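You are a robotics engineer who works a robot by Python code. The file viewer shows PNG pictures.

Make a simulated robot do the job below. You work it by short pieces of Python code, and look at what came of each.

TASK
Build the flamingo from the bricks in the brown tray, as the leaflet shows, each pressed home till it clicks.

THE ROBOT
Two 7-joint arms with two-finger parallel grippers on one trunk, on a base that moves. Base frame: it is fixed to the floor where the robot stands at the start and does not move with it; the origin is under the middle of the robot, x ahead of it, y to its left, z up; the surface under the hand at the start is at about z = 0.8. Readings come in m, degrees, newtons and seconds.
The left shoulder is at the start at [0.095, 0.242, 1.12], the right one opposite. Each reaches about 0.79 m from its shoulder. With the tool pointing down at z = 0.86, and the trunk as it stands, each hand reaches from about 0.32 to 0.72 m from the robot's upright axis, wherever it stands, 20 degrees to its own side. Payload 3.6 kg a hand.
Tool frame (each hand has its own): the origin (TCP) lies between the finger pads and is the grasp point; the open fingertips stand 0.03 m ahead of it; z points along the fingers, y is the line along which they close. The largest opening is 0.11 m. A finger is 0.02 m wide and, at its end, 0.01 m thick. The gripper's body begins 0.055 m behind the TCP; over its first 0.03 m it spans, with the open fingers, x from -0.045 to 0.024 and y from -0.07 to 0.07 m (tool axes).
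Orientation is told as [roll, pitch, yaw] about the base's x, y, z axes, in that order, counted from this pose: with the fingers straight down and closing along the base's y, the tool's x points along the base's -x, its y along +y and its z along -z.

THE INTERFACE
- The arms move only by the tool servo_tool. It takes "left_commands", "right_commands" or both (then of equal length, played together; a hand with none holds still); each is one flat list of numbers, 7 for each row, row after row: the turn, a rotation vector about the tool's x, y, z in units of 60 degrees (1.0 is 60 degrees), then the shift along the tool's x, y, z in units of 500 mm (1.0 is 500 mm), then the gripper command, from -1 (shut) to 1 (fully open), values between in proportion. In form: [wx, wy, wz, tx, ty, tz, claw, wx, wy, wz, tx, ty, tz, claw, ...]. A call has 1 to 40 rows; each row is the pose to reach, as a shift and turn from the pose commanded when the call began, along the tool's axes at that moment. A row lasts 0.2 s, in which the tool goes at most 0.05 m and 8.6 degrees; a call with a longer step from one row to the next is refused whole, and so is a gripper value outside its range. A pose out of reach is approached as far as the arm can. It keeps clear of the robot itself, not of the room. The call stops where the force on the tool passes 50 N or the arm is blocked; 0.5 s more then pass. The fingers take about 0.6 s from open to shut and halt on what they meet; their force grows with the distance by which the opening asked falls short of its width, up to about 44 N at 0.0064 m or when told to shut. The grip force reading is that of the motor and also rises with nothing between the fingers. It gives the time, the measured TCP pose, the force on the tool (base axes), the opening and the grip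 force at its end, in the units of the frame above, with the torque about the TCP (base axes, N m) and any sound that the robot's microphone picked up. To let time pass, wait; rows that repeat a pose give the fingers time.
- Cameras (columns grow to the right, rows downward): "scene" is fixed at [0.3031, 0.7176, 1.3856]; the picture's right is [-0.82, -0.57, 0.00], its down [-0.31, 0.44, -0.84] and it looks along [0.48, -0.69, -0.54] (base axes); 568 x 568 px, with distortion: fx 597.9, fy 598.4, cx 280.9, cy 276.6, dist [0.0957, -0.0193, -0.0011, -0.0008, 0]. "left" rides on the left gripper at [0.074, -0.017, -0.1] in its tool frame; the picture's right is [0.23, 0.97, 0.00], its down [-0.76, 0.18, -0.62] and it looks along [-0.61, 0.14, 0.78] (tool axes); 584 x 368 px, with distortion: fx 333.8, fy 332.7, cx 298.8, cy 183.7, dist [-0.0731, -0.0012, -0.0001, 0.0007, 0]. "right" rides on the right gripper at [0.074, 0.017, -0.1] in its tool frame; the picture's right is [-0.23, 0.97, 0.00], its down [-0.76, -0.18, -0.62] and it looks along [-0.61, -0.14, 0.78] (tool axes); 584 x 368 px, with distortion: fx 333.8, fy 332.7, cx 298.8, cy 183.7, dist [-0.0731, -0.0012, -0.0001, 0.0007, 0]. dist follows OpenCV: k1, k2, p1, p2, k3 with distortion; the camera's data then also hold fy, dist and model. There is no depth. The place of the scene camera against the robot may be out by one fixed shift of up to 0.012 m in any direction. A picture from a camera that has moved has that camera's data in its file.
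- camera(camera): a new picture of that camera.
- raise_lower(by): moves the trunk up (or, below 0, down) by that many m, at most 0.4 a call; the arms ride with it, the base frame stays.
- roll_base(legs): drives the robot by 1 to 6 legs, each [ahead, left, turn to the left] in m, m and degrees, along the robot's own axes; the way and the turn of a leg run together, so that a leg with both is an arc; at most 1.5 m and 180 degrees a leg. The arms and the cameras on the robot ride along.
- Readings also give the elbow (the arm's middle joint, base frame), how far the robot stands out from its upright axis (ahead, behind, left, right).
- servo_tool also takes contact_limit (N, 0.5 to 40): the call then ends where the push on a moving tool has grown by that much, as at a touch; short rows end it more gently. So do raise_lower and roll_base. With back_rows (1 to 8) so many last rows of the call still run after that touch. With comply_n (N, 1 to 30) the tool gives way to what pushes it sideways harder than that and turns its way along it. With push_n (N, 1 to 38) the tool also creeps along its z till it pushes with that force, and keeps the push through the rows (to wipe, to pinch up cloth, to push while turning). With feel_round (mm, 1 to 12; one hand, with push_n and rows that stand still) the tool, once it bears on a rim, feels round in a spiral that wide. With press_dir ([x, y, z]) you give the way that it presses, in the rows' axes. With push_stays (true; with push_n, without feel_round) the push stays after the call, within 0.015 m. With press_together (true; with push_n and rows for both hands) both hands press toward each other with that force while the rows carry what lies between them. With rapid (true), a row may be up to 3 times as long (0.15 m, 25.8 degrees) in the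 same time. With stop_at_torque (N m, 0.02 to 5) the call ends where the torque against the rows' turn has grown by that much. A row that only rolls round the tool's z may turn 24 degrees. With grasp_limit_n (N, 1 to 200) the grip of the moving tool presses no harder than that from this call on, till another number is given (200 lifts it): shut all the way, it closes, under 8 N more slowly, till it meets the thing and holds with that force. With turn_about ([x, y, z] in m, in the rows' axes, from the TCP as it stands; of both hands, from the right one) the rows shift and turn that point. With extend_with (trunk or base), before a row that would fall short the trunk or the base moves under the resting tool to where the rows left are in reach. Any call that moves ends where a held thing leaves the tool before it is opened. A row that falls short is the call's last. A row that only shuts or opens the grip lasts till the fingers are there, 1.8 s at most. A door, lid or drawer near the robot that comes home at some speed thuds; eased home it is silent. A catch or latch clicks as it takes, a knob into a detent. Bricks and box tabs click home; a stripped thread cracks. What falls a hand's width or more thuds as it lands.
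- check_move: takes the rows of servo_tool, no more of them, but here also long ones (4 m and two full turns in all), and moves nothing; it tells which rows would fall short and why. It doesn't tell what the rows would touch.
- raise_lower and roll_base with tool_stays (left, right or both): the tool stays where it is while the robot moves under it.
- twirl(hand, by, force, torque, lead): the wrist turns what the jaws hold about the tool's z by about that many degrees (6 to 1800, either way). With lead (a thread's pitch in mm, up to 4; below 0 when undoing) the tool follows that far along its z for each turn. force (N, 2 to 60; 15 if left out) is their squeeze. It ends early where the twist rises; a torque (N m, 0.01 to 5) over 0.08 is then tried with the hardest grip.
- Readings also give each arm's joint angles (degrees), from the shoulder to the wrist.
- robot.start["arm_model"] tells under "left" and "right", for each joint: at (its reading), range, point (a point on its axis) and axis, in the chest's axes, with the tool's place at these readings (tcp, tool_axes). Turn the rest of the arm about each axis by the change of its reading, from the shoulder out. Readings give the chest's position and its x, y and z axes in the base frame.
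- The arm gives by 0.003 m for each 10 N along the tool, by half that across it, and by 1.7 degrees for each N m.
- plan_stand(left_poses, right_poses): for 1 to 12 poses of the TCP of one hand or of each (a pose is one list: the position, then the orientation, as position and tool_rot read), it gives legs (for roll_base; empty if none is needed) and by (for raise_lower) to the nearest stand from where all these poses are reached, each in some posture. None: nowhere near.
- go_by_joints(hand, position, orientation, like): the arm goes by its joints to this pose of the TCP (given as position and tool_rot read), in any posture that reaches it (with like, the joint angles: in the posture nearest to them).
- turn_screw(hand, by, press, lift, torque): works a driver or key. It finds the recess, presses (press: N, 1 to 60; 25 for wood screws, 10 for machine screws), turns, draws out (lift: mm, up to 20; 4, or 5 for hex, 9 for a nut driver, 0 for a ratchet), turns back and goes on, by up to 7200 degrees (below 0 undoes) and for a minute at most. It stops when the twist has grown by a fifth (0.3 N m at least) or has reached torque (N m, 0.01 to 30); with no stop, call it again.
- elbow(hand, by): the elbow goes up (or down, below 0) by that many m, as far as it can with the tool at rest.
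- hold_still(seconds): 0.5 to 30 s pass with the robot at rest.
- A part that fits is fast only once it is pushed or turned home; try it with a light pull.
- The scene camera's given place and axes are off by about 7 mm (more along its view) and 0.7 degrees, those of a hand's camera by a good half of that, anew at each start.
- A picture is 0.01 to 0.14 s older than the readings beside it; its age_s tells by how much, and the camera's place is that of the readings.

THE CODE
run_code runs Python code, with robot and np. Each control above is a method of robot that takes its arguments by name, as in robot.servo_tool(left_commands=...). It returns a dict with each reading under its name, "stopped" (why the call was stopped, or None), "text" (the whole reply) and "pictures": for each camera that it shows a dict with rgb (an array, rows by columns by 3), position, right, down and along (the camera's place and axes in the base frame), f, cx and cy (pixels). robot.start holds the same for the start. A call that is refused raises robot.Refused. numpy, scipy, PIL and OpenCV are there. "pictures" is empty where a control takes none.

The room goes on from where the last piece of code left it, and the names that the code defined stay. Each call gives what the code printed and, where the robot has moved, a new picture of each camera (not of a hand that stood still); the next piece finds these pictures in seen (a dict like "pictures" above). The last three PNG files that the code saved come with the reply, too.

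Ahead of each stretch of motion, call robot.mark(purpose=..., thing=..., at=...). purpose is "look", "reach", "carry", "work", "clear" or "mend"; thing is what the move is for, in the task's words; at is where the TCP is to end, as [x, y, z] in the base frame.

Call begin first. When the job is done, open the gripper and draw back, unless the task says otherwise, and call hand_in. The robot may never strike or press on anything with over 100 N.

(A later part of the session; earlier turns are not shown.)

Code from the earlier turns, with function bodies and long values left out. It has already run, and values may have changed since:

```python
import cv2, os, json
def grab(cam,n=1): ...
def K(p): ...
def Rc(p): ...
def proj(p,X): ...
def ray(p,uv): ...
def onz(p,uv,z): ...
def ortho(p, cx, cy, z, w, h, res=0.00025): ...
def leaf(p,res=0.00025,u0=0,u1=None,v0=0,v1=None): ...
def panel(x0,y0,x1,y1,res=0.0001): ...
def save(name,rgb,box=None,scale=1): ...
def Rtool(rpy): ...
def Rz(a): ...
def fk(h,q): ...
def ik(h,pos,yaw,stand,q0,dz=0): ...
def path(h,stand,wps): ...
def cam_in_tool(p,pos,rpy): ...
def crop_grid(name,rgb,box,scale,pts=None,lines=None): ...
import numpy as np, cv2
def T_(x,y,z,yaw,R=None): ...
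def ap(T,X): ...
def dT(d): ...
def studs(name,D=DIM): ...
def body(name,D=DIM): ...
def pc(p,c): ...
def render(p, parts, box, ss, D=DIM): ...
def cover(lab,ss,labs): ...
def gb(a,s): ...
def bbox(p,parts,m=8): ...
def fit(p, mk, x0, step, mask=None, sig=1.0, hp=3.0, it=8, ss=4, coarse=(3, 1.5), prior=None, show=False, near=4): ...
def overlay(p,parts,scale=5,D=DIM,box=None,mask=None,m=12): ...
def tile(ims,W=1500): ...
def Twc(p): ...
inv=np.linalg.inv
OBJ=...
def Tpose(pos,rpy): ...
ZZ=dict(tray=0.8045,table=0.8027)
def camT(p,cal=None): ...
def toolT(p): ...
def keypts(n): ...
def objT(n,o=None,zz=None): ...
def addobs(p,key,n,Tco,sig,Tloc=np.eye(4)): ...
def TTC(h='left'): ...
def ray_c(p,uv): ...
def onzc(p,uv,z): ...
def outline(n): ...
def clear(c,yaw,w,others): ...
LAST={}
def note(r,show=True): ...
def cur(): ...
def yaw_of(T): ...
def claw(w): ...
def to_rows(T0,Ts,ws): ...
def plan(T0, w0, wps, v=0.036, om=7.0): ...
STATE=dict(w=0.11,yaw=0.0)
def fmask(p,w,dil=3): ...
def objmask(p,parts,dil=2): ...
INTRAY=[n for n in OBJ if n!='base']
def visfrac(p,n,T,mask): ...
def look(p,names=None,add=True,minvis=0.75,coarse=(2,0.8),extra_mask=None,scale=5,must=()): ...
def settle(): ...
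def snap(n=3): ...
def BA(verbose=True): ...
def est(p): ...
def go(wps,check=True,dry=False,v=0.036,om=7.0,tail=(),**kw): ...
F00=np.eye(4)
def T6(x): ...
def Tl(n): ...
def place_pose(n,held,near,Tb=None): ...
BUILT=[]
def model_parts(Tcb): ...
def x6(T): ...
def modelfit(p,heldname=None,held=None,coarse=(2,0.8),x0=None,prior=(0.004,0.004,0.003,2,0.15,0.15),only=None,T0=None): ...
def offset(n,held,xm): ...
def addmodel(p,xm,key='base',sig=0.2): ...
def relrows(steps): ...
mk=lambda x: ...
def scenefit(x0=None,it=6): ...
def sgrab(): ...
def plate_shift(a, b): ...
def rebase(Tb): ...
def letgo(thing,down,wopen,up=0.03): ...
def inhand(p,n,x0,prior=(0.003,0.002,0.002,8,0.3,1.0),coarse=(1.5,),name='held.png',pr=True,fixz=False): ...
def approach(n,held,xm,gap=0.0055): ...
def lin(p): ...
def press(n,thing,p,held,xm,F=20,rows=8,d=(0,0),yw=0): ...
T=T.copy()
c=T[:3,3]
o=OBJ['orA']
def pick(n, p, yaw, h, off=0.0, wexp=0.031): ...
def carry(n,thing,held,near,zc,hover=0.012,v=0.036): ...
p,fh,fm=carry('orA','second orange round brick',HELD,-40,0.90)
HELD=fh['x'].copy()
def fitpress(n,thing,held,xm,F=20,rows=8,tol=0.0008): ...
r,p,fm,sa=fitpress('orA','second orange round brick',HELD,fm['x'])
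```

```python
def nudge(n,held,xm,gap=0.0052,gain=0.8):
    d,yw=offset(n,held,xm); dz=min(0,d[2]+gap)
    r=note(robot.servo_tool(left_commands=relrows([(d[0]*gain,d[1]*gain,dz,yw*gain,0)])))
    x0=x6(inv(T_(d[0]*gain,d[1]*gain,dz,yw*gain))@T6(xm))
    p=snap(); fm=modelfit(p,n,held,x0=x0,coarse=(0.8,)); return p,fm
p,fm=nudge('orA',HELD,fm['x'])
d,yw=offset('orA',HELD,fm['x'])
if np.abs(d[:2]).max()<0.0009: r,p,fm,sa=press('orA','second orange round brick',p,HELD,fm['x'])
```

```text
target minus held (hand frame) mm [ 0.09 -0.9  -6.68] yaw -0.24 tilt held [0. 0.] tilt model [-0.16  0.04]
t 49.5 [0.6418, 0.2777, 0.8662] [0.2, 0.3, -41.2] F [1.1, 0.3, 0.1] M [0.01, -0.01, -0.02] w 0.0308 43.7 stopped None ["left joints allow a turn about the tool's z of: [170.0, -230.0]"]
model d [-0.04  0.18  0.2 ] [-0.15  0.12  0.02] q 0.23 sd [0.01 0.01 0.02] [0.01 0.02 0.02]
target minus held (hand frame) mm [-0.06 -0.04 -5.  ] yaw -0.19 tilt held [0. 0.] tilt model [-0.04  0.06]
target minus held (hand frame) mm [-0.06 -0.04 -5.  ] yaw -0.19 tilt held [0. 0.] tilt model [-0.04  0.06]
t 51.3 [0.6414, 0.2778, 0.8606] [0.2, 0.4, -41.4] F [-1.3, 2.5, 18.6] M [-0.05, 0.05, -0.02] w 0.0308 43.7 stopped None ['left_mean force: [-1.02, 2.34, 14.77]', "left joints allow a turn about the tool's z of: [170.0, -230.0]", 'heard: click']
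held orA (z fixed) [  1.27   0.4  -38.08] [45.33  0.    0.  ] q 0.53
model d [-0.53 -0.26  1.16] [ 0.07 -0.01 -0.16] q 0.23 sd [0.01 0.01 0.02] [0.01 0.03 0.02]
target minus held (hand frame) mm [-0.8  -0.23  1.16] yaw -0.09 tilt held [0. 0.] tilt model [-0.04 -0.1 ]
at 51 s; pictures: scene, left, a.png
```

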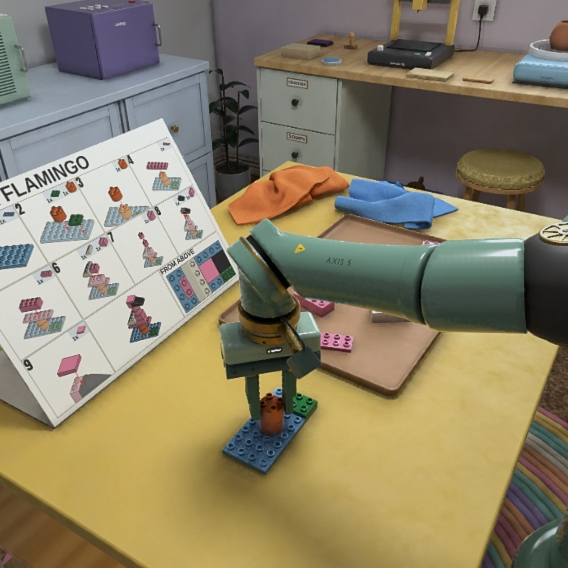

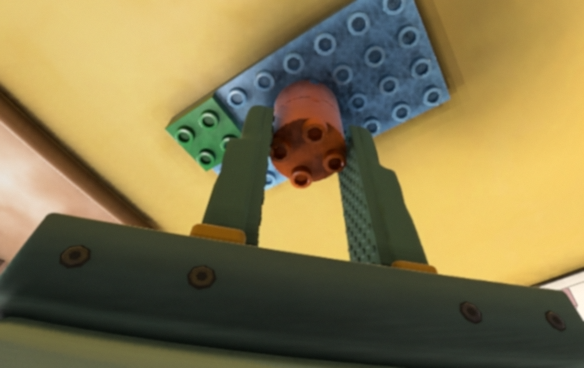

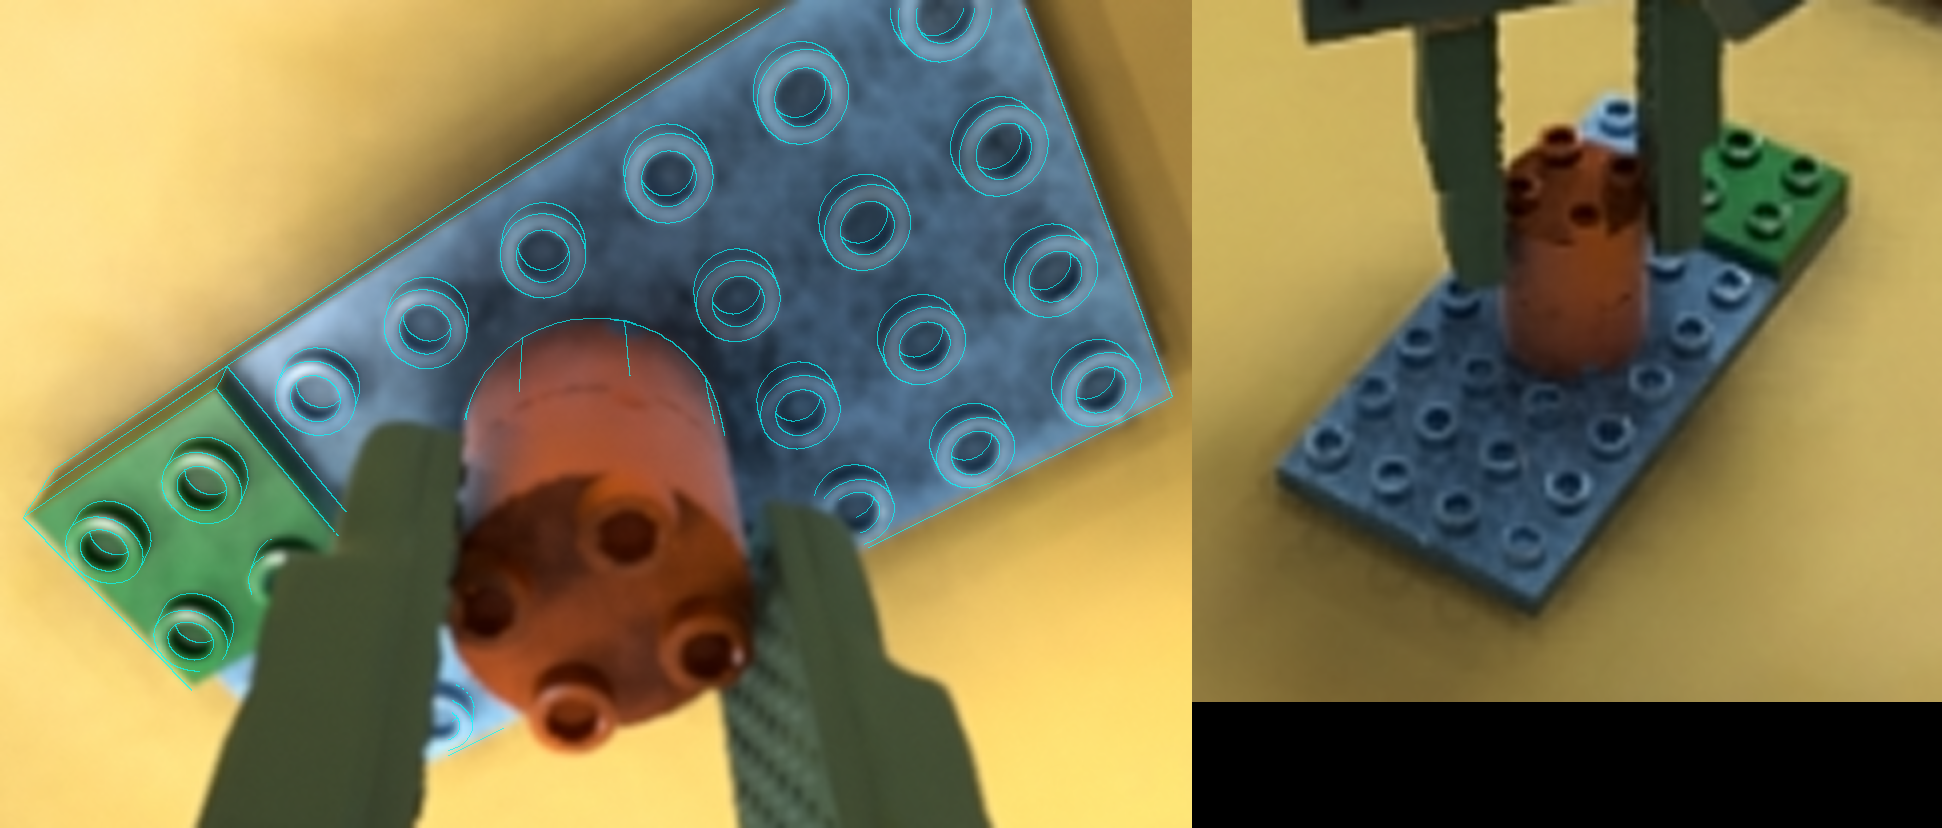

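```python
def pull(n,thing,p,held,fm,sa,lift=0.0025):
    F=LAST['left_ft_force'][2]; u=F/3000+lift; c=toolT(p)[:3,3]
    robot.mark(purpose='work',thing=thing,at=[float(c[0]),float(c[1]),float(c[2]+lift)])
    r=note(robot.servo_tool(left_commands=relrows([(0,0,u*0.4,0,0),(0,0,u*0.8,0,0),(0,0,u,0,0)])))
    p2=snap(); f2=modelfit(p2,n,held,x0=fm['x'],coarse=(1,)); up=plate_shift(sa,sgrab())
    ok=abs(f2['x'][2]-fm['x'][2])<0.0005 and LAST['left_ft_force'][2]<2; print('holds' if ok else 'CHECK')
    T=toolT(p2); xm=f2['x']; Tb=T@F00@T6(xm)
    rebase(Tb); T=T.copy(); T[2,3]+=ZZ['table']+lift-Tb[2,3]; STATE['T']=T; STATE['yaw']=yaw_of(T)+360*round((STATE['yaw']-yaw_of(T))/360)
    if ok: BUILT.append(n)
    return ok
def reach(n,thing,yaw,w,h,zc=0.89,hov=0.868,off=0.0):
    o=OBJ[n]; c=STATE['T'][:3,3]; y0=STATE['yaw']; q=np.array([o[0],o[1],0])+Rz(yaw)@[off,0,0]
    robot.mark(purpose='reach',thing=thing,at=[float(q[0]),float(q[1]),float(ZZ['tray']+h)])
    u=q[:2]-c[:2]; Ld=np.linalg.norm(u); u/=Ld; a=c[:2]+u*min(0.07,Ld*0.35); b=q[:2]-u*min(0.03,Ld*0.15); dy=yaw-y0
    r=go([(a[0],a[1],max(zc,c[2]+0.003),y0+dy*0.3,(w+STATE['w'])/2),(b[0],b[1],zc,y0+dy*0.95,w),(q[0],q[1],hov,yaw,w)])
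    p=snap(); look(p,must=[n],minvis=0.5); BA(); print(est(p)[:3,3],OBJ[n]); return p
if pull('orA','second orange round brick',p,HELD,fm,sa):
    letgo('second orange round brick',0.0025,0.044,up=0.028)
    p=reach('p26','long pink plate',OBJ['p26'][2],0.044,0.0335,hov=0.86)
```

```text
t 52.2 [0.6419, 0.278, 0.861] [0.1, 0.4, -41.4] F [-0.3, 0.1, -0.5] M [-0.01, 0.01, -0.02] w 0.0308 44.0 stopped None ["left joints allow a turn about the tool's z of: [170.0, -230.0]"]
model d [ 0.    0.01 -0.  ] [0.01 0.09 0.02] q 0.23 sd [0.01 0.01 0.02] [0.01 0.03 0.02]
plate shift px [-0.21 -0.21] up mm 0.38 cc 0.96
holds
t 53.9 [0.6418, 0.2768, 0.8867] [0.1, 0.4, -41.4] F [0.2, -0.5, -0.1] M [-0.05, 0.0, 0.03] w 0.044 0.0 stopped None ["left joints allow a turn about the tool's z of: [190.0, -220.0]"]
t 57.1 [0.6832, 0.0967, 0.8598] [0.0, 0.0, 24.0] F [-0.8, 0.0, 0.6] M [0.01, 0.03, 0.01] w 0.044 0.0 stopped None ["left joints allow a turn about the tool's z of: [260.0, -80.0]"]
p26 d mm [ 0.36  1.86 -0.42] dyaw 0.08 q 0.17 vis 0.96
b24 d mm [ 0.52  1.95 -0.85] dyaw -0.11 q 0.1 vis 1.0
left cam [-2.76 -1.34  6.01] [-0.06 -0.12 -0.23] sd [0.27 0.23 0.37] [0.07 0.08 0.08] z [0.8009 0.7966]
rms []
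pose corr [ 0.94 -1.33 -0.55] [0.05 0.02 0.02]
[0.68403098 0.09621559 0.85917117] [np.float64(0.6839116339382729), np.float64(0.09730766236314396), np.float64(24.000165040972167)]
at 57 s; pictures: scene, left, fit.png
```

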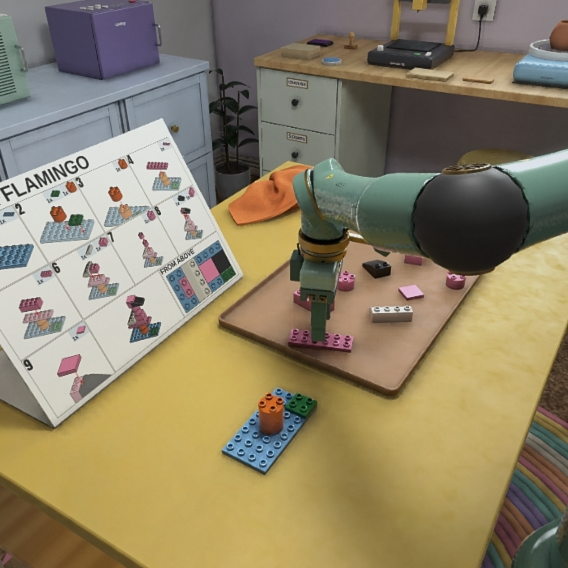

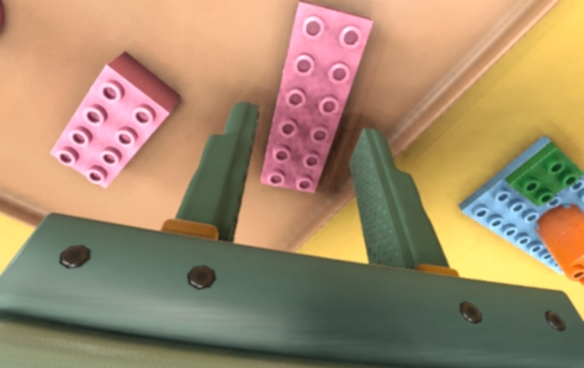

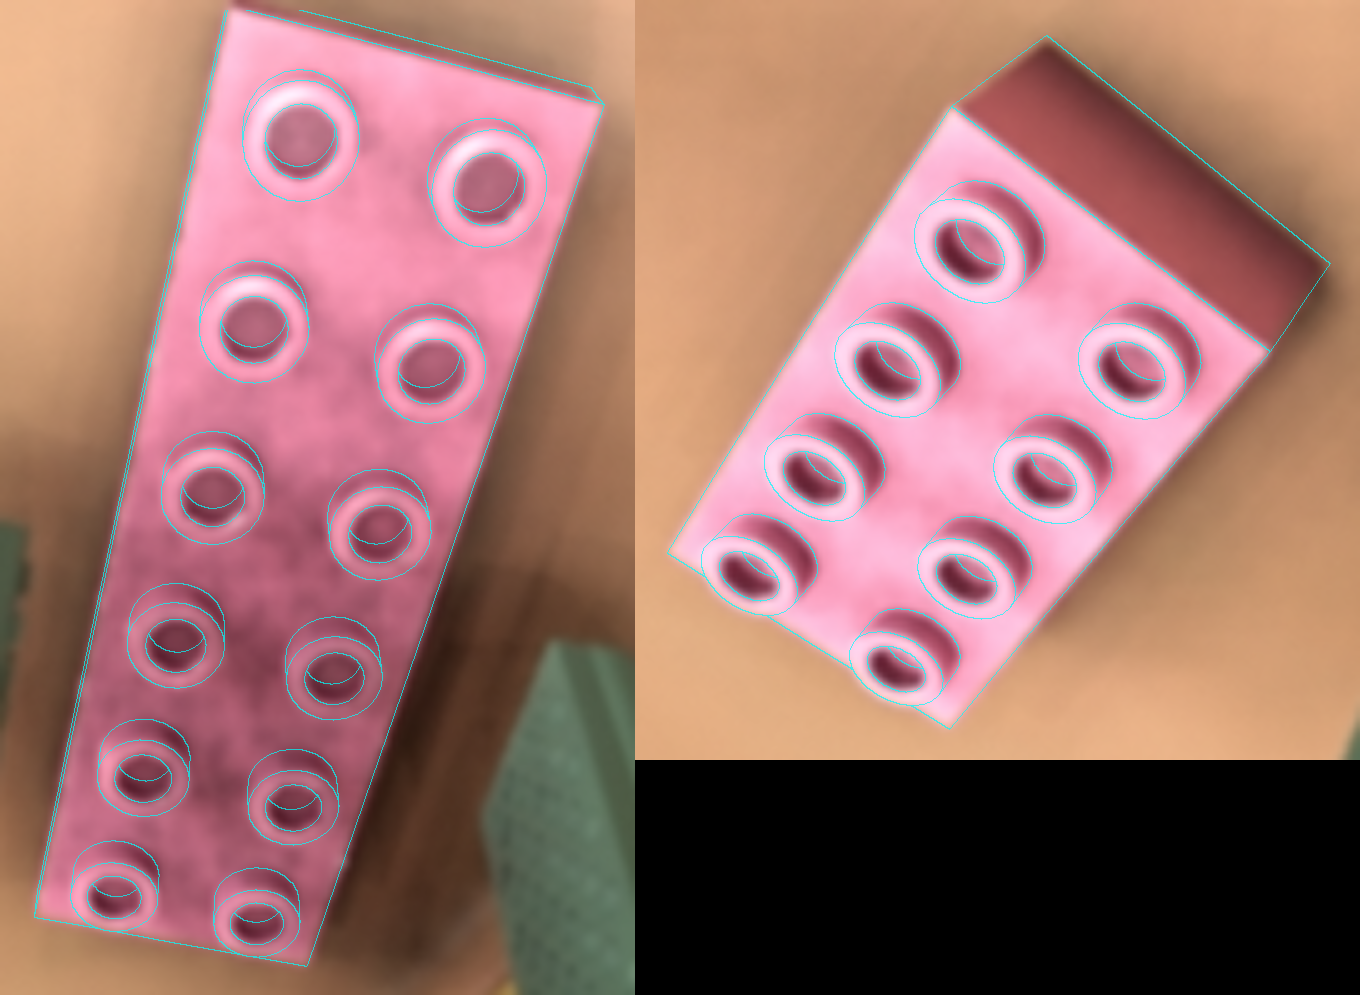

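```python
HELD=pick('p26',p,OBJ['p26'][2],0.0338)
p,fh,fm=carry('p26','long pink plate',HELD,90,0.89,hover=0.013)
```

```text
t 59.2 [0.6824, 0.098, 0.8358] [-0.2, 0.0, 23.9] F [0.2, -0.1, 0.5] M [0.0, -0.04, -0.01] w 0.0306 44.3 stopped None ["left joints allow a turn about the tool's z of: [260.0, -90.0]"]
b24 d mm [ 0.53  1.29 -0.11] dyaw -0.06 q 0.12 vis 0.98
left cam [-2.74 -1.34  5.96] [-0.06 -0.12 -0.23] sd [0.26 0.23 0.37] [0.07 0.08 0.08] z [0.8009 0.7966]
rms []
pose corr [ 0.87 -0.86 -0.07] [ 0.    0.   -0.01]
height from picture -34.51 from command -33.8
held p26  [  0.13   0.18 -33.75] [ 0.04  0.18 -0.13] q 0.22
held p26 (z fixed) [  0.25   0.21 -34.15] [0.04 0.   0.  ] q 0.23
place at [ 0.64347863  0.27717986  0.87560129 93.72344076]
t 62.5 [0.6415, 0.2781, 0.8874] [0.1, -0.1, 93.5] F [0.0, 0.3, 0.0] M [0.0, 0.01, 0.01] w 0.0306 44.3 stopped None ["left joints allow a turn about the tool's z of: [330.0, -90.0]"]
held p26 (z fixed) [  0.19   0.37 -34.15] [0.06 0.   0.  ] q 0.34
model d [3.46 1.71 0.27] [ 0.02 -0.02  0.14] q 0.21 sd [0.03 0.02 0.08] [0.02 0.07 0.07]
target minus held (hand frame) mm [  0.1   -0.55 -10.67] yaw 0.26 tilt held [0. 0.] tilt model [ 0.17 -0.02]
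at 62 s; pictures: scene, left, fit.png, held.png, a.png
```

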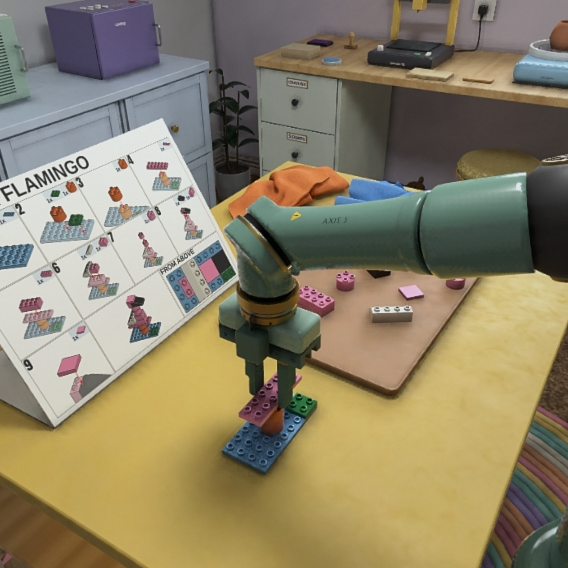

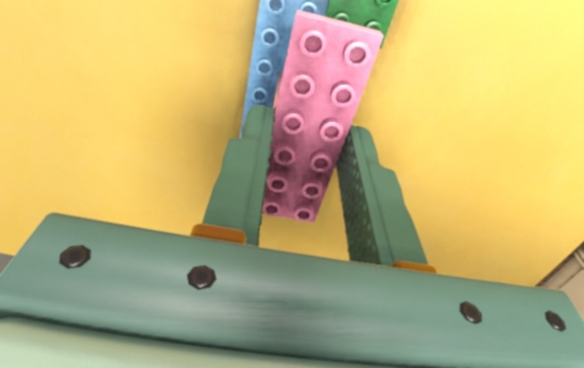

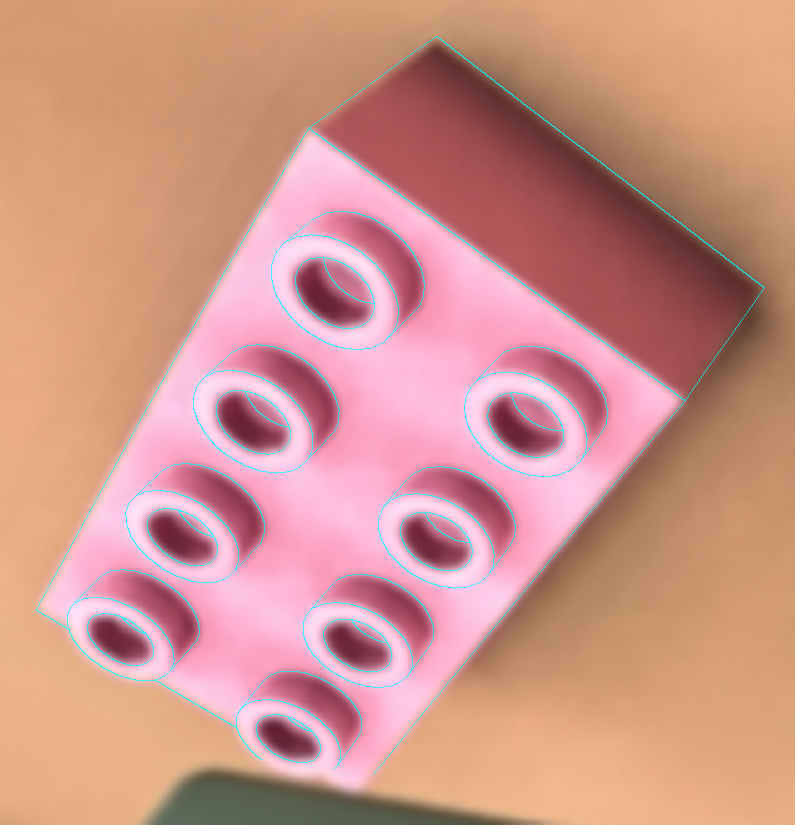

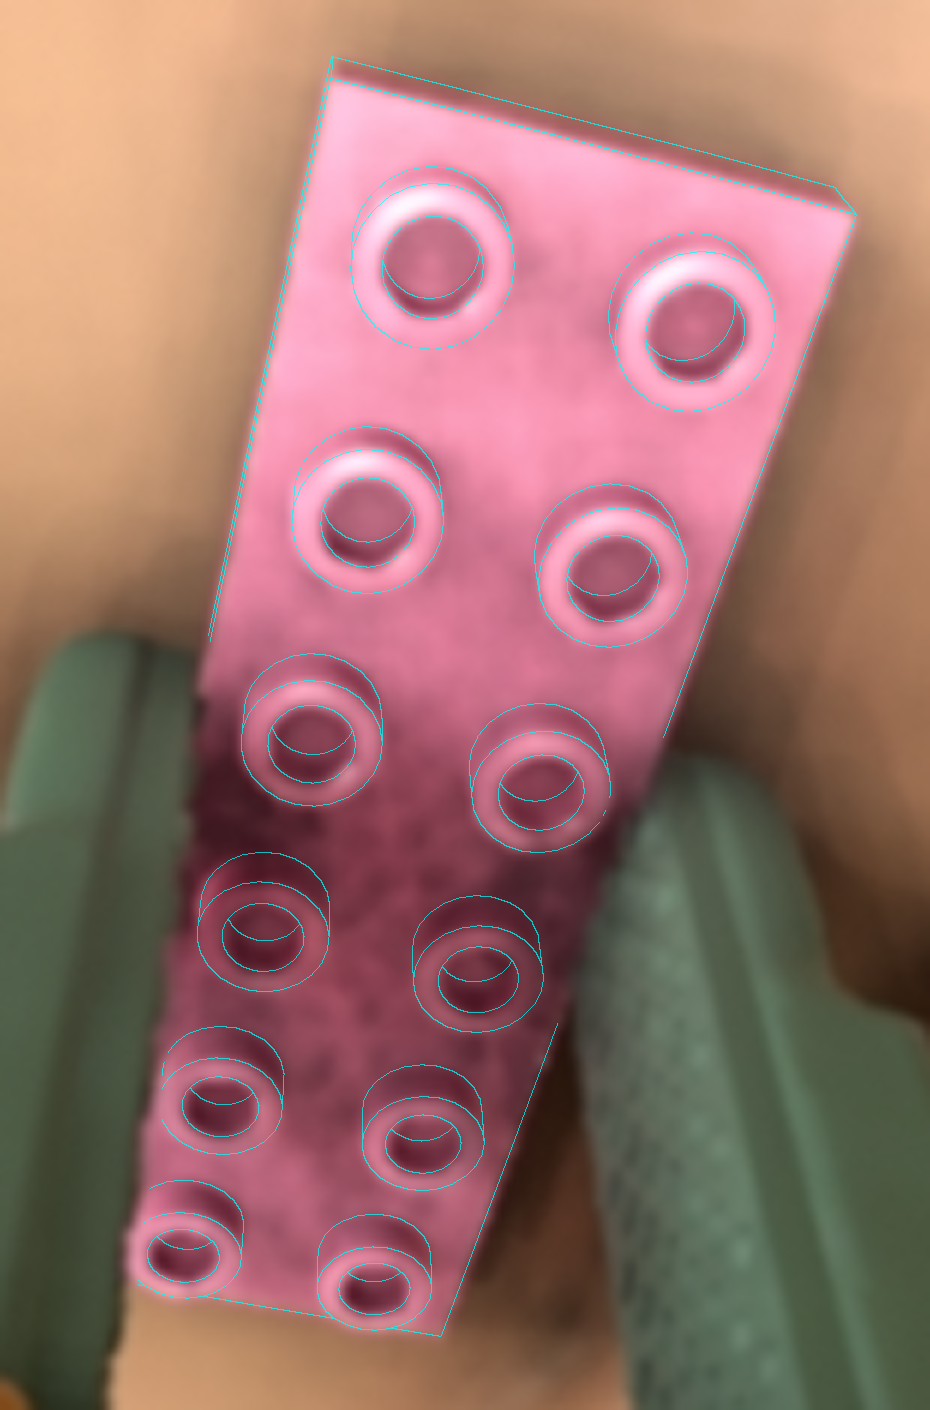

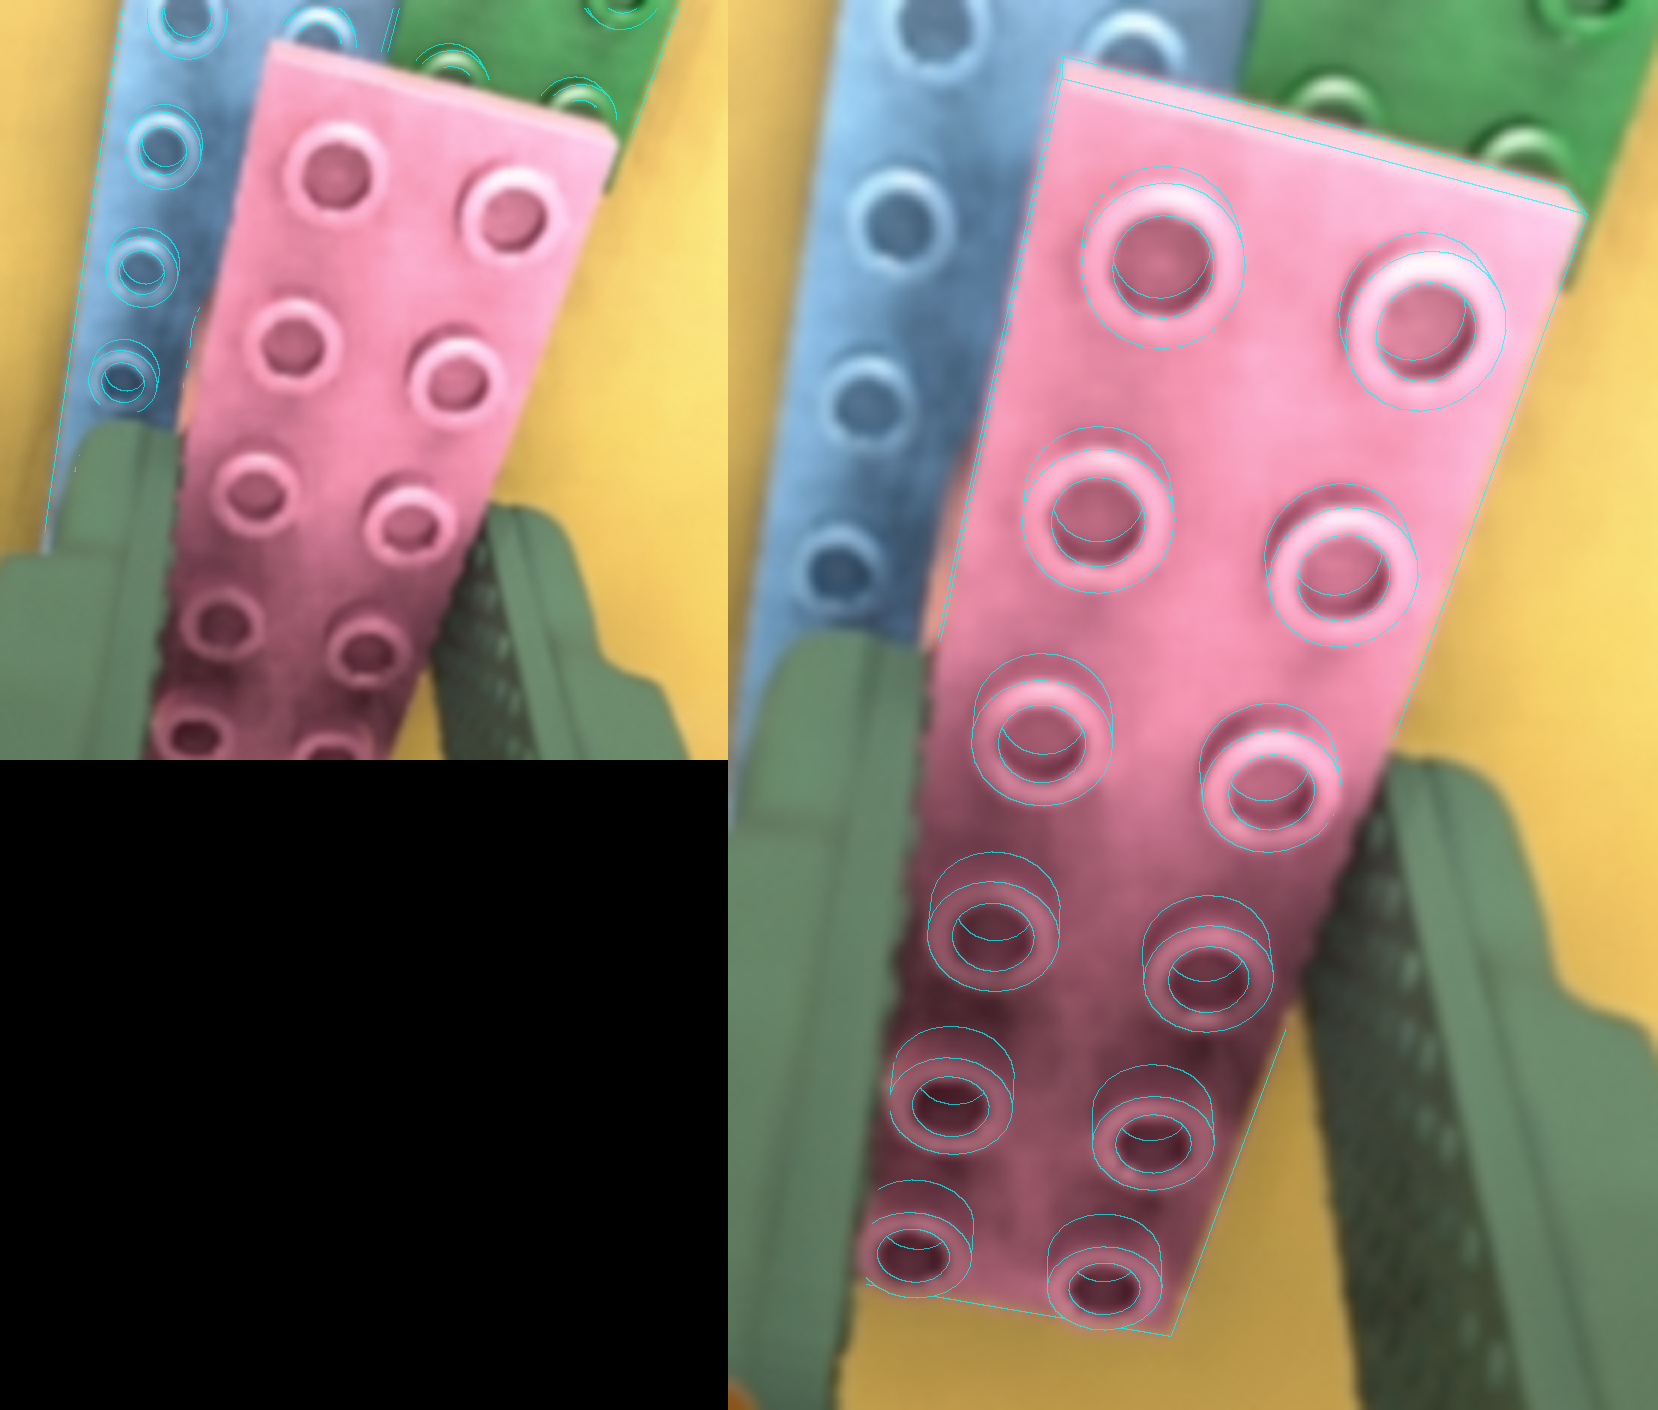

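```python
HELD=np.array([0.00005,0.0003,-0.0338,0.05,0,0])
def fitpress(n,thing,held,xm,F=20,rows=8,tol=0.0007):
    p,fm=approach(n,held,xm,gap=0.0065)
    d,yw=offset(n,held,fm['x'])
    if 0.002>np.abs(d[:2]).max()>tol: p,fm=nudge(n,held,fm['x']); d,yw=offset(n,held,fm['x'])
    if np.abs(d[:2]).max()>0.0009 or abs(yw)>1.0:
        print('NOT ALIGNED'); save('a.png',fm['im']); return None,p,fm,None
    return press(n,thing,p,held,fm['x'],F,rows,d=d[:2]*0.7,yw=yw*0.7)
r,p,fm,sa=fitpress('p26','long pink plate',HELD,fm['x'])
```

```text
target minus held (hand frame) mm [  0.24  -0.49 -11.02] yaw 0.27 tilt held [0. 0.] tilt model [ 0.17 -0.02]
t 63.3 [0.6413, 0.2783, 0.8841] [0.2, 0.0, 94.0] F [0.4, 0.2, -0.3] M [-0.01, 0.03, -0.04] w 0.0306 43.3 stopped None ["left joints allow a turn about the tool's z of: [330.0, -90.0]"]
model d [ 1.77  0.35 -1.53] [-0.27  0.06  0.13] q 0.21 sd [0.03 0.02 0.06] [0.03 0.06 0.07]
target minus held (hand frame) mm [ 1.67  0.4  -8.03] yaw -0.27 tilt held [0. 0.] tilt model [0.23 0.11]
target minus held (hand frame) mm [ 1.67  0.4  -8.03] yaw -0.27 tilt held [0. 0.] tilt model [0.23 0.11]
target minus held (hand frame) mm [ 1.67  0.4  -8.03] yaw -0.27 tilt held [0. 0.] tilt model [0.23 0.11]
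t 63.7 [0.6423, 0.2788, 0.8802] [0.2, 0.0, 94.0] F [0.2, 0.0, -0.1] M [0.0, 0.02, 0.02] w 0.0306 44.4 stopped None ["left joints allow a turn about the tool's z of: [310.0, -90.0]"]
model d [0.03 0.9  0.35] [-0.17 -0.01  0.23] q 0.21 sd [0.02 0.02 0.05] [0.02 0.05 0.06]
target minus held (hand frame) mm [ 0.18  0.97 -4.85] yaw -0.22 tilt held [0. 0.] tilt model [0.22 0.34]
NOT ALIGNED
at 64 s; pictures: scene, left, a.png
```

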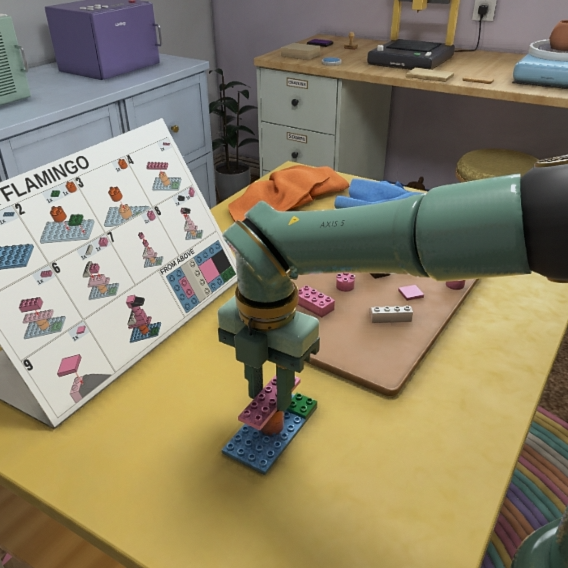

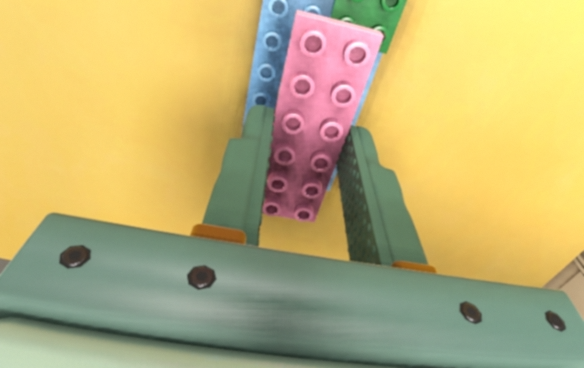

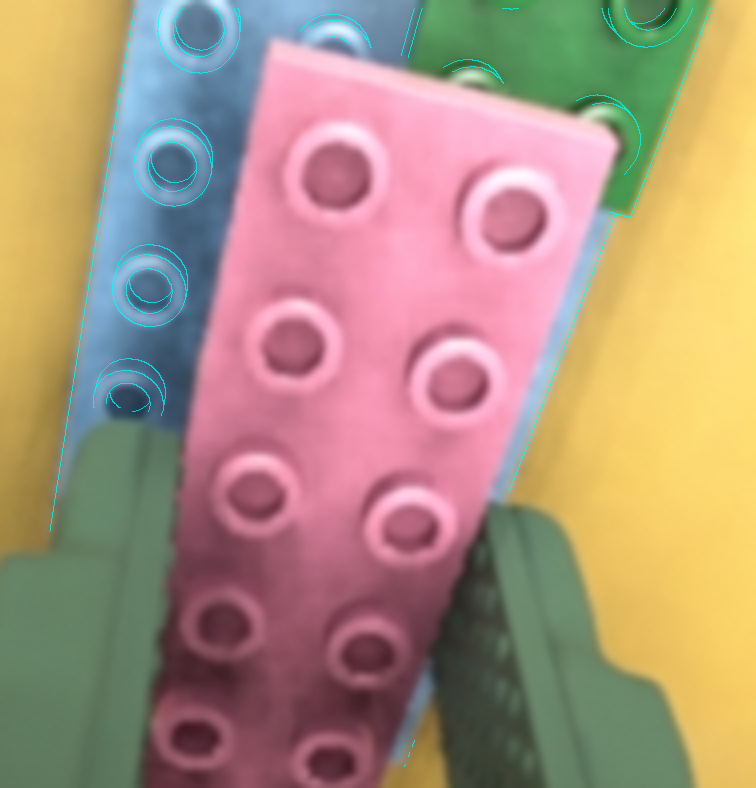

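```python
r,p,fm,sa=press('p26','long pink plate',p,HELD,fm['x'],20,8,d=(0.0001,0.0007),yw=-0.1)
```

```text
target minus held (hand frame) mm [ 0.18  0.97 -4.85] yaw -0.22 tilt held [0. 0.] tilt model [0.22 0.34]
t 65.5 [0.6423, 0.2798, 0.8767] [-0.1, -0.2, 94.1] F [2.5, 1.7, 20.9] M [-0.03, -0.01, 0.0] w 0.0306 44.0 stopped None ['left_mean force: [2.17, 0.98, 16.5]', "left joints allow a turn about the tool's z of: [310.0, -60.0]", 'heard: click']
held p26 (z fixed) [  0.04   0.31 -33.8 ] [0.03 0.   0.  ] q 0.35
model d [-0.64 -0.69 -0.36] [ 0.29 -0.19 -0.28] q 0.2 sd [0.02 0.02 0.03] [0.02 0.06 0.05]
target minus held (hand frame) mm [-0.23  0.13 -0.36] yaw 0.08 tilt held [0. 0.] tilt model [0.03 0.06]
at 66 s; pictures: scene, left, a.png
```

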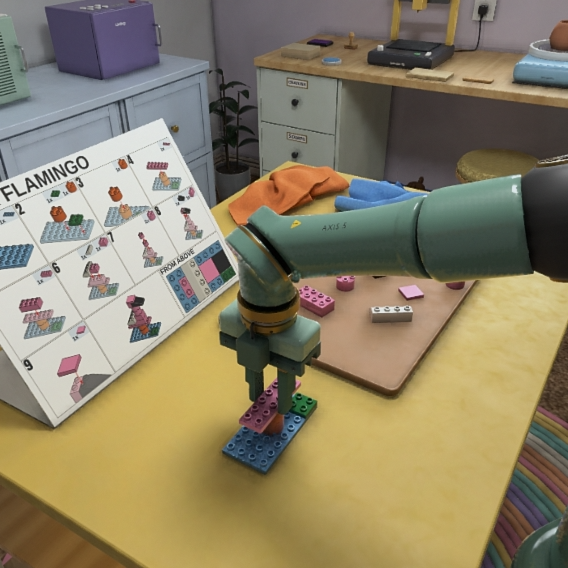

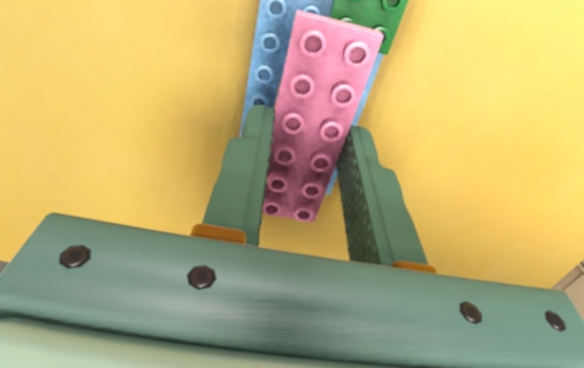

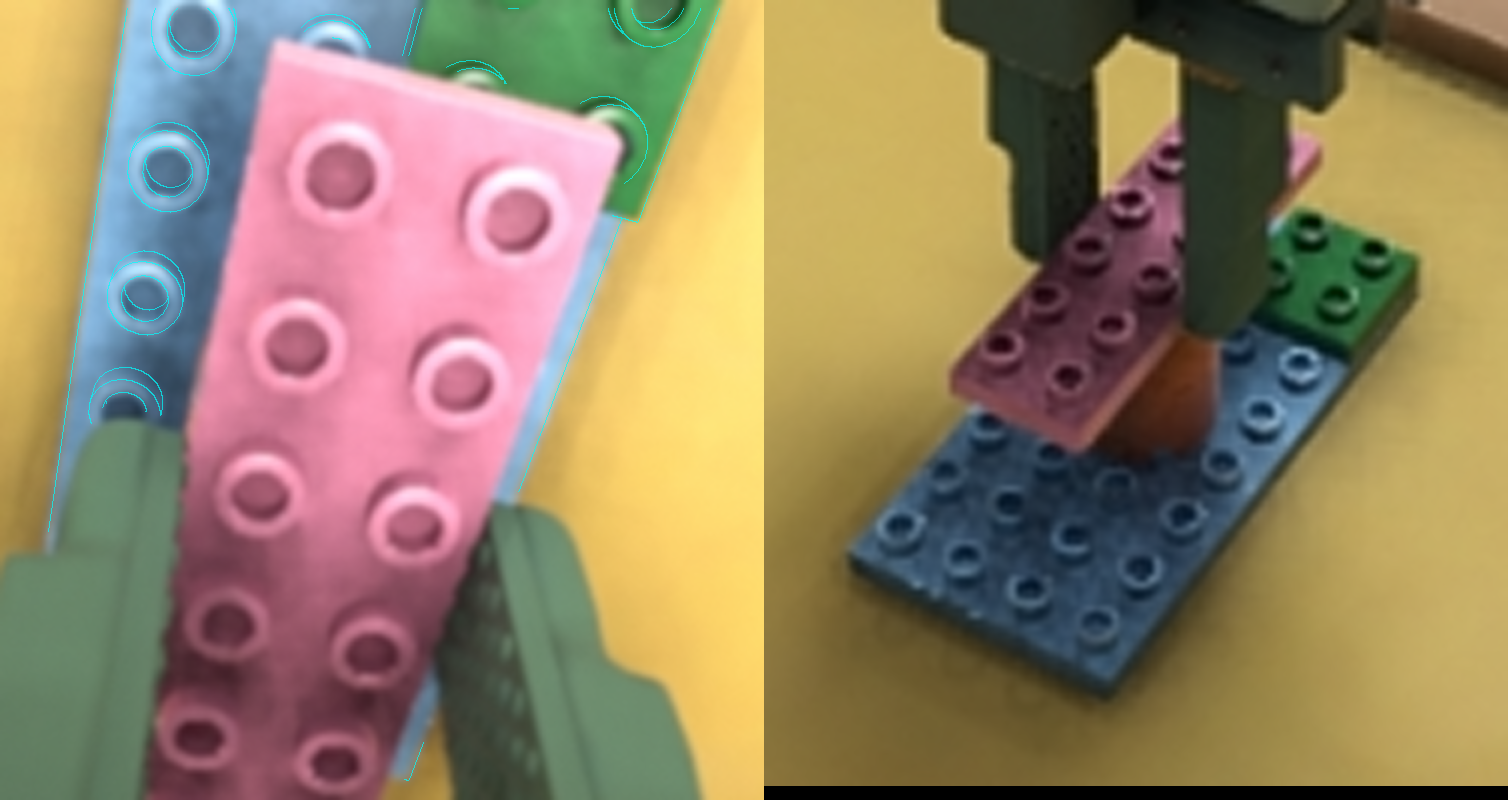

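```python
def pull(n,thing,p,held,fm,sa,lift=0.002):
    F=LAST['left_ft_force'][2]; u=F/2500+lift; c=toolT(p)[:3,3]
    robot.mark(purpose='work',thing=thing,at=[float(c[0]),float(c[1]),float(c[2]+lift)])
    r=note(robot.servo_tool(left_commands=relrows([(0,0,u*0.4,0,0),(0,0,u*0.8,0,0),(0,0,u,0,0)])))
    p2=snap(); f2=modelfit(p2,n,held,x0=fm['x'],coarse=(1,)); up=plate_shift(sa,sgrab())
    ok=abs(f2['x'][2]-fm['x'][2])<0.0005 and LAST['left_ft_force'][2]<2; print('holds' if ok else 'CHECK')
    T=toolT(p2); xm=f2['x']; Tb=T@F00@T6(xm)
    rebase(Tb); T=T.copy(); T[2,3]+=ZZ['table']+lift-Tb[2,3]; STATE['T']=T; STATE['yaw']=yaw_of(T)+360*round((STATE['yaw']-yaw_of(T))/360)
    if ok: BUILT.append(n)
    return ok
if pull('p26','long pink plate',p,HELD,fm,sa):
    letgo('long pink plate',0.002,0.044,up=0.026)
    p=reach('b24','pink 2x4 brick',OBJ['b24'][2],0.044,0.0385,zc=0.895)
```

```text
t 66.4 [0.6416, 0.2795, 0.8778] [0.3, -0.1, 94.0] F [-0.1, 1.2, -0.1] M [0.03, 0.0, 0.0] w 0.0306 43.3 stopped None ["left joints allow a turn about the tool's z of: [310.0, -60.0]"]
model d [-0.03  0.   -0.02] [-0.04  0.04 -0.08] q 0.2 sd [0.02 0.02 0.05] [0.02 0.04 0.06]
plate shift px [-0.47 -0.3 ] up mm 0.53 cc 0.92
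holds
t 68.2 [0.6419, 0.2792, 0.9032] [0.2, -0.2, 93.4] F [0.0, 0.6, -0.2] M [-0.03, 0.05, -0.05] w 0.0437 0.1 stopped None ["left joints allow a turn about the tool's z of: [330.0, -90.0]"]
t 72.3 [0.7442, 0.022, 0.8705] [0.0, 0.1, -9.1] F [-0.4, -0.4, 0.3] M [0.01, 0.0, -0.01] w 0.0437 0.0 stopped None ["left joints allow a turn about the tool's z of: [230.0, -100.0]"]
b24 d mm [-0.42 -0.58  0.5 ] dyaw -0.11 q 0.21 vis 1.0
prA d mm [-0.23 -0.42  0.43] dyaw 0.16 q 0.09 vis 1.0
purple d mm [ 1.8  -2.29 -1.32] dyaw 0.28 q 0.07 vis 0.53
left cam [-2.71 -1.34  5.97] [-0.06 -0.14 -0.21] sd [0.25 0.22 0.36] [0.07 0.08 0.07] z [0.801  0.7966]
rms []
pose corr [-0.16  0.49  0.35] [-0.02  0.02  0.01]
[0.74635975 0.02150505 0.86997848] [np.float64(0.744786067071919), np.float64(0.022854584684684938), np.float64(-9.081310872639433)]
at 72 s; pictures: scene, left, fit.png
```

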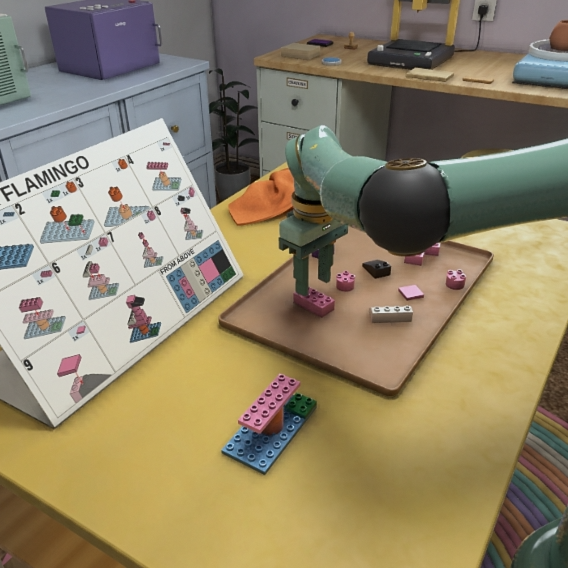

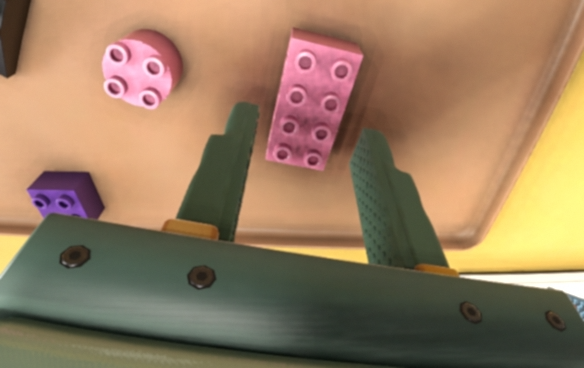

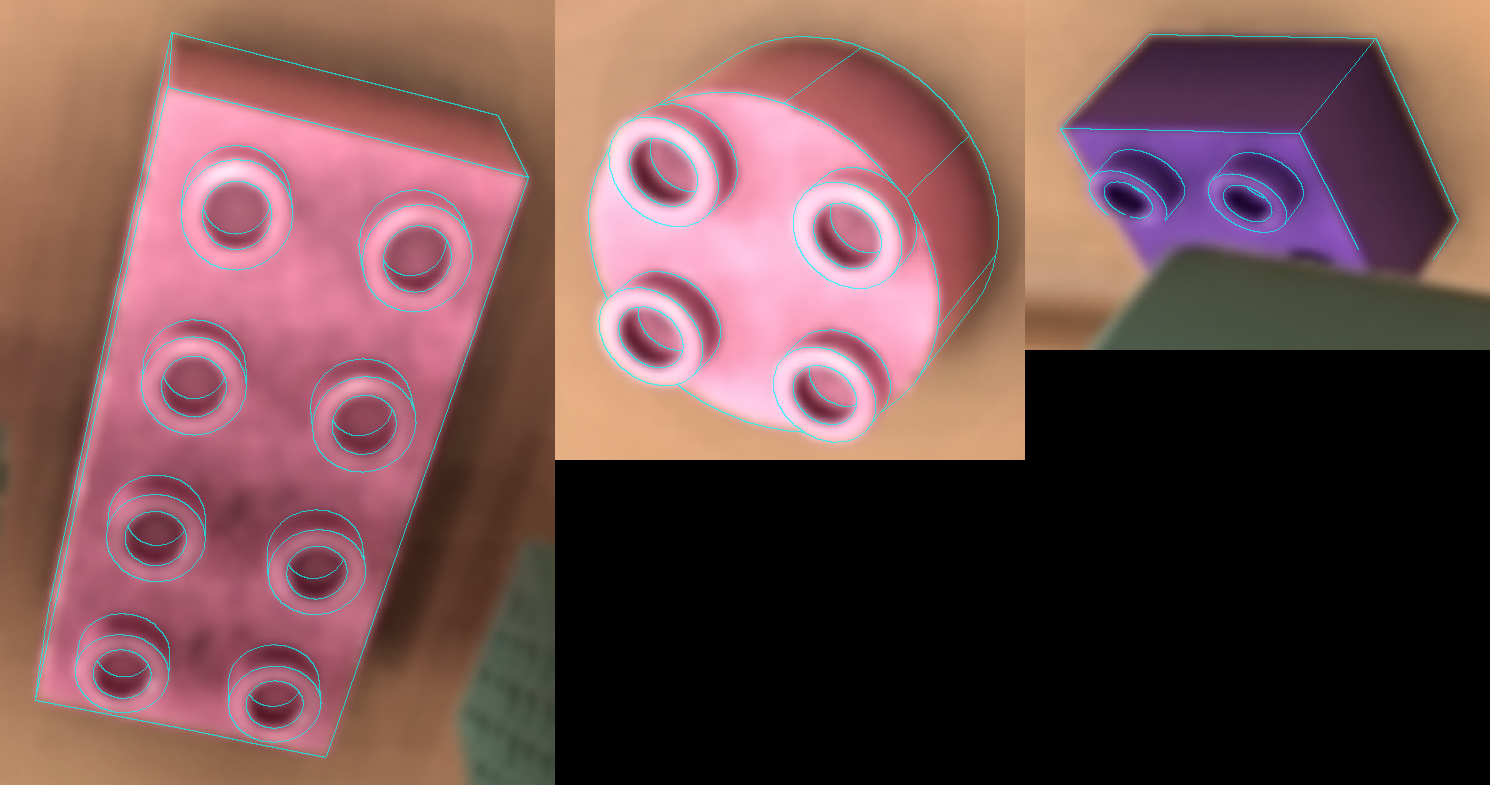

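```python
def rm(*names):
    for n in names:
        if os.path.exists(n): os.remove(n)
HELD=pick('b24',p,OBJ['b24'][2],0.0385)
p,fh,fm=carry('b24','pink 2x4 brick',HELD,-87,0.895,hover=0.013); inhand(p,'b24',HELD,name=None); rm('fit.png','held.png')
```

```text
t 74.4 [0.7417, 0.0231, 0.8378] [-0.1, 0.1, -9.5] F [0.3, 0.0, -0.3] M [0.01, -0.01, 0.0] w 0.0305 44.1 stopped None ["left joints allow a turn about the tool's z of: [230.0, -110.0]"]
prA d mm [ 1.07  0.36 -0.28] dyaw 0.0 q 0.1 vis 1.0
left cam [-2.7  -1.34  5.96] [-0.06 -0.14 -0.21] sd [0.25 0.22 0.36] [0.07 0.08 0.07] z [0.801  0.7966]
rms []
pose corr [ 0.86 -0.51 -0.2 ] [0.01 0.   0.01]
height from picture -37.62 from command -38.5
held b24  [  1.08  -0.22 -36.6 ] [ 0.03 -0.45  0.29] q 0.34
held b24 (z fixed) [  1.97   0.27 -38.06] [-0.14  0.    0.  ] q 0.36
place at [  0.64082968   0.28249304   0.8858997  -85.87576411]
t 77.9 [0.6377, 0.2825, 0.8982] [0.1, 0.1, -85.9] F [0.1, -0.6, -1.0] M [-0.03, 0.04, 0.03] w 0.0305 43.6 stopped None ["left joints allow a turn about the tool's z of: [130.0, -270.0]"]
held b24 (z fixed) [  2.1    0.38 -38.06] [0.1 0.  0. ] q 0.39
model d [2.52 0.9  1.32] [ 0.09 -0.2  -0.8 ] q 0.43 sd [0.03 0.02 0.09] [0.03 0.04 0.04]
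target minus held (hand frame) mm [  1.56   3.54 -10.98] yaw -0.0 tilt held [0. 0.] tilt model [-0.29 -0.89]
held b24  [  1.7    0.05 -37.1 ] [-0.05 -0.46 -0.33] q 0.36
at 78 s; pictures: scene, left, a.png
```

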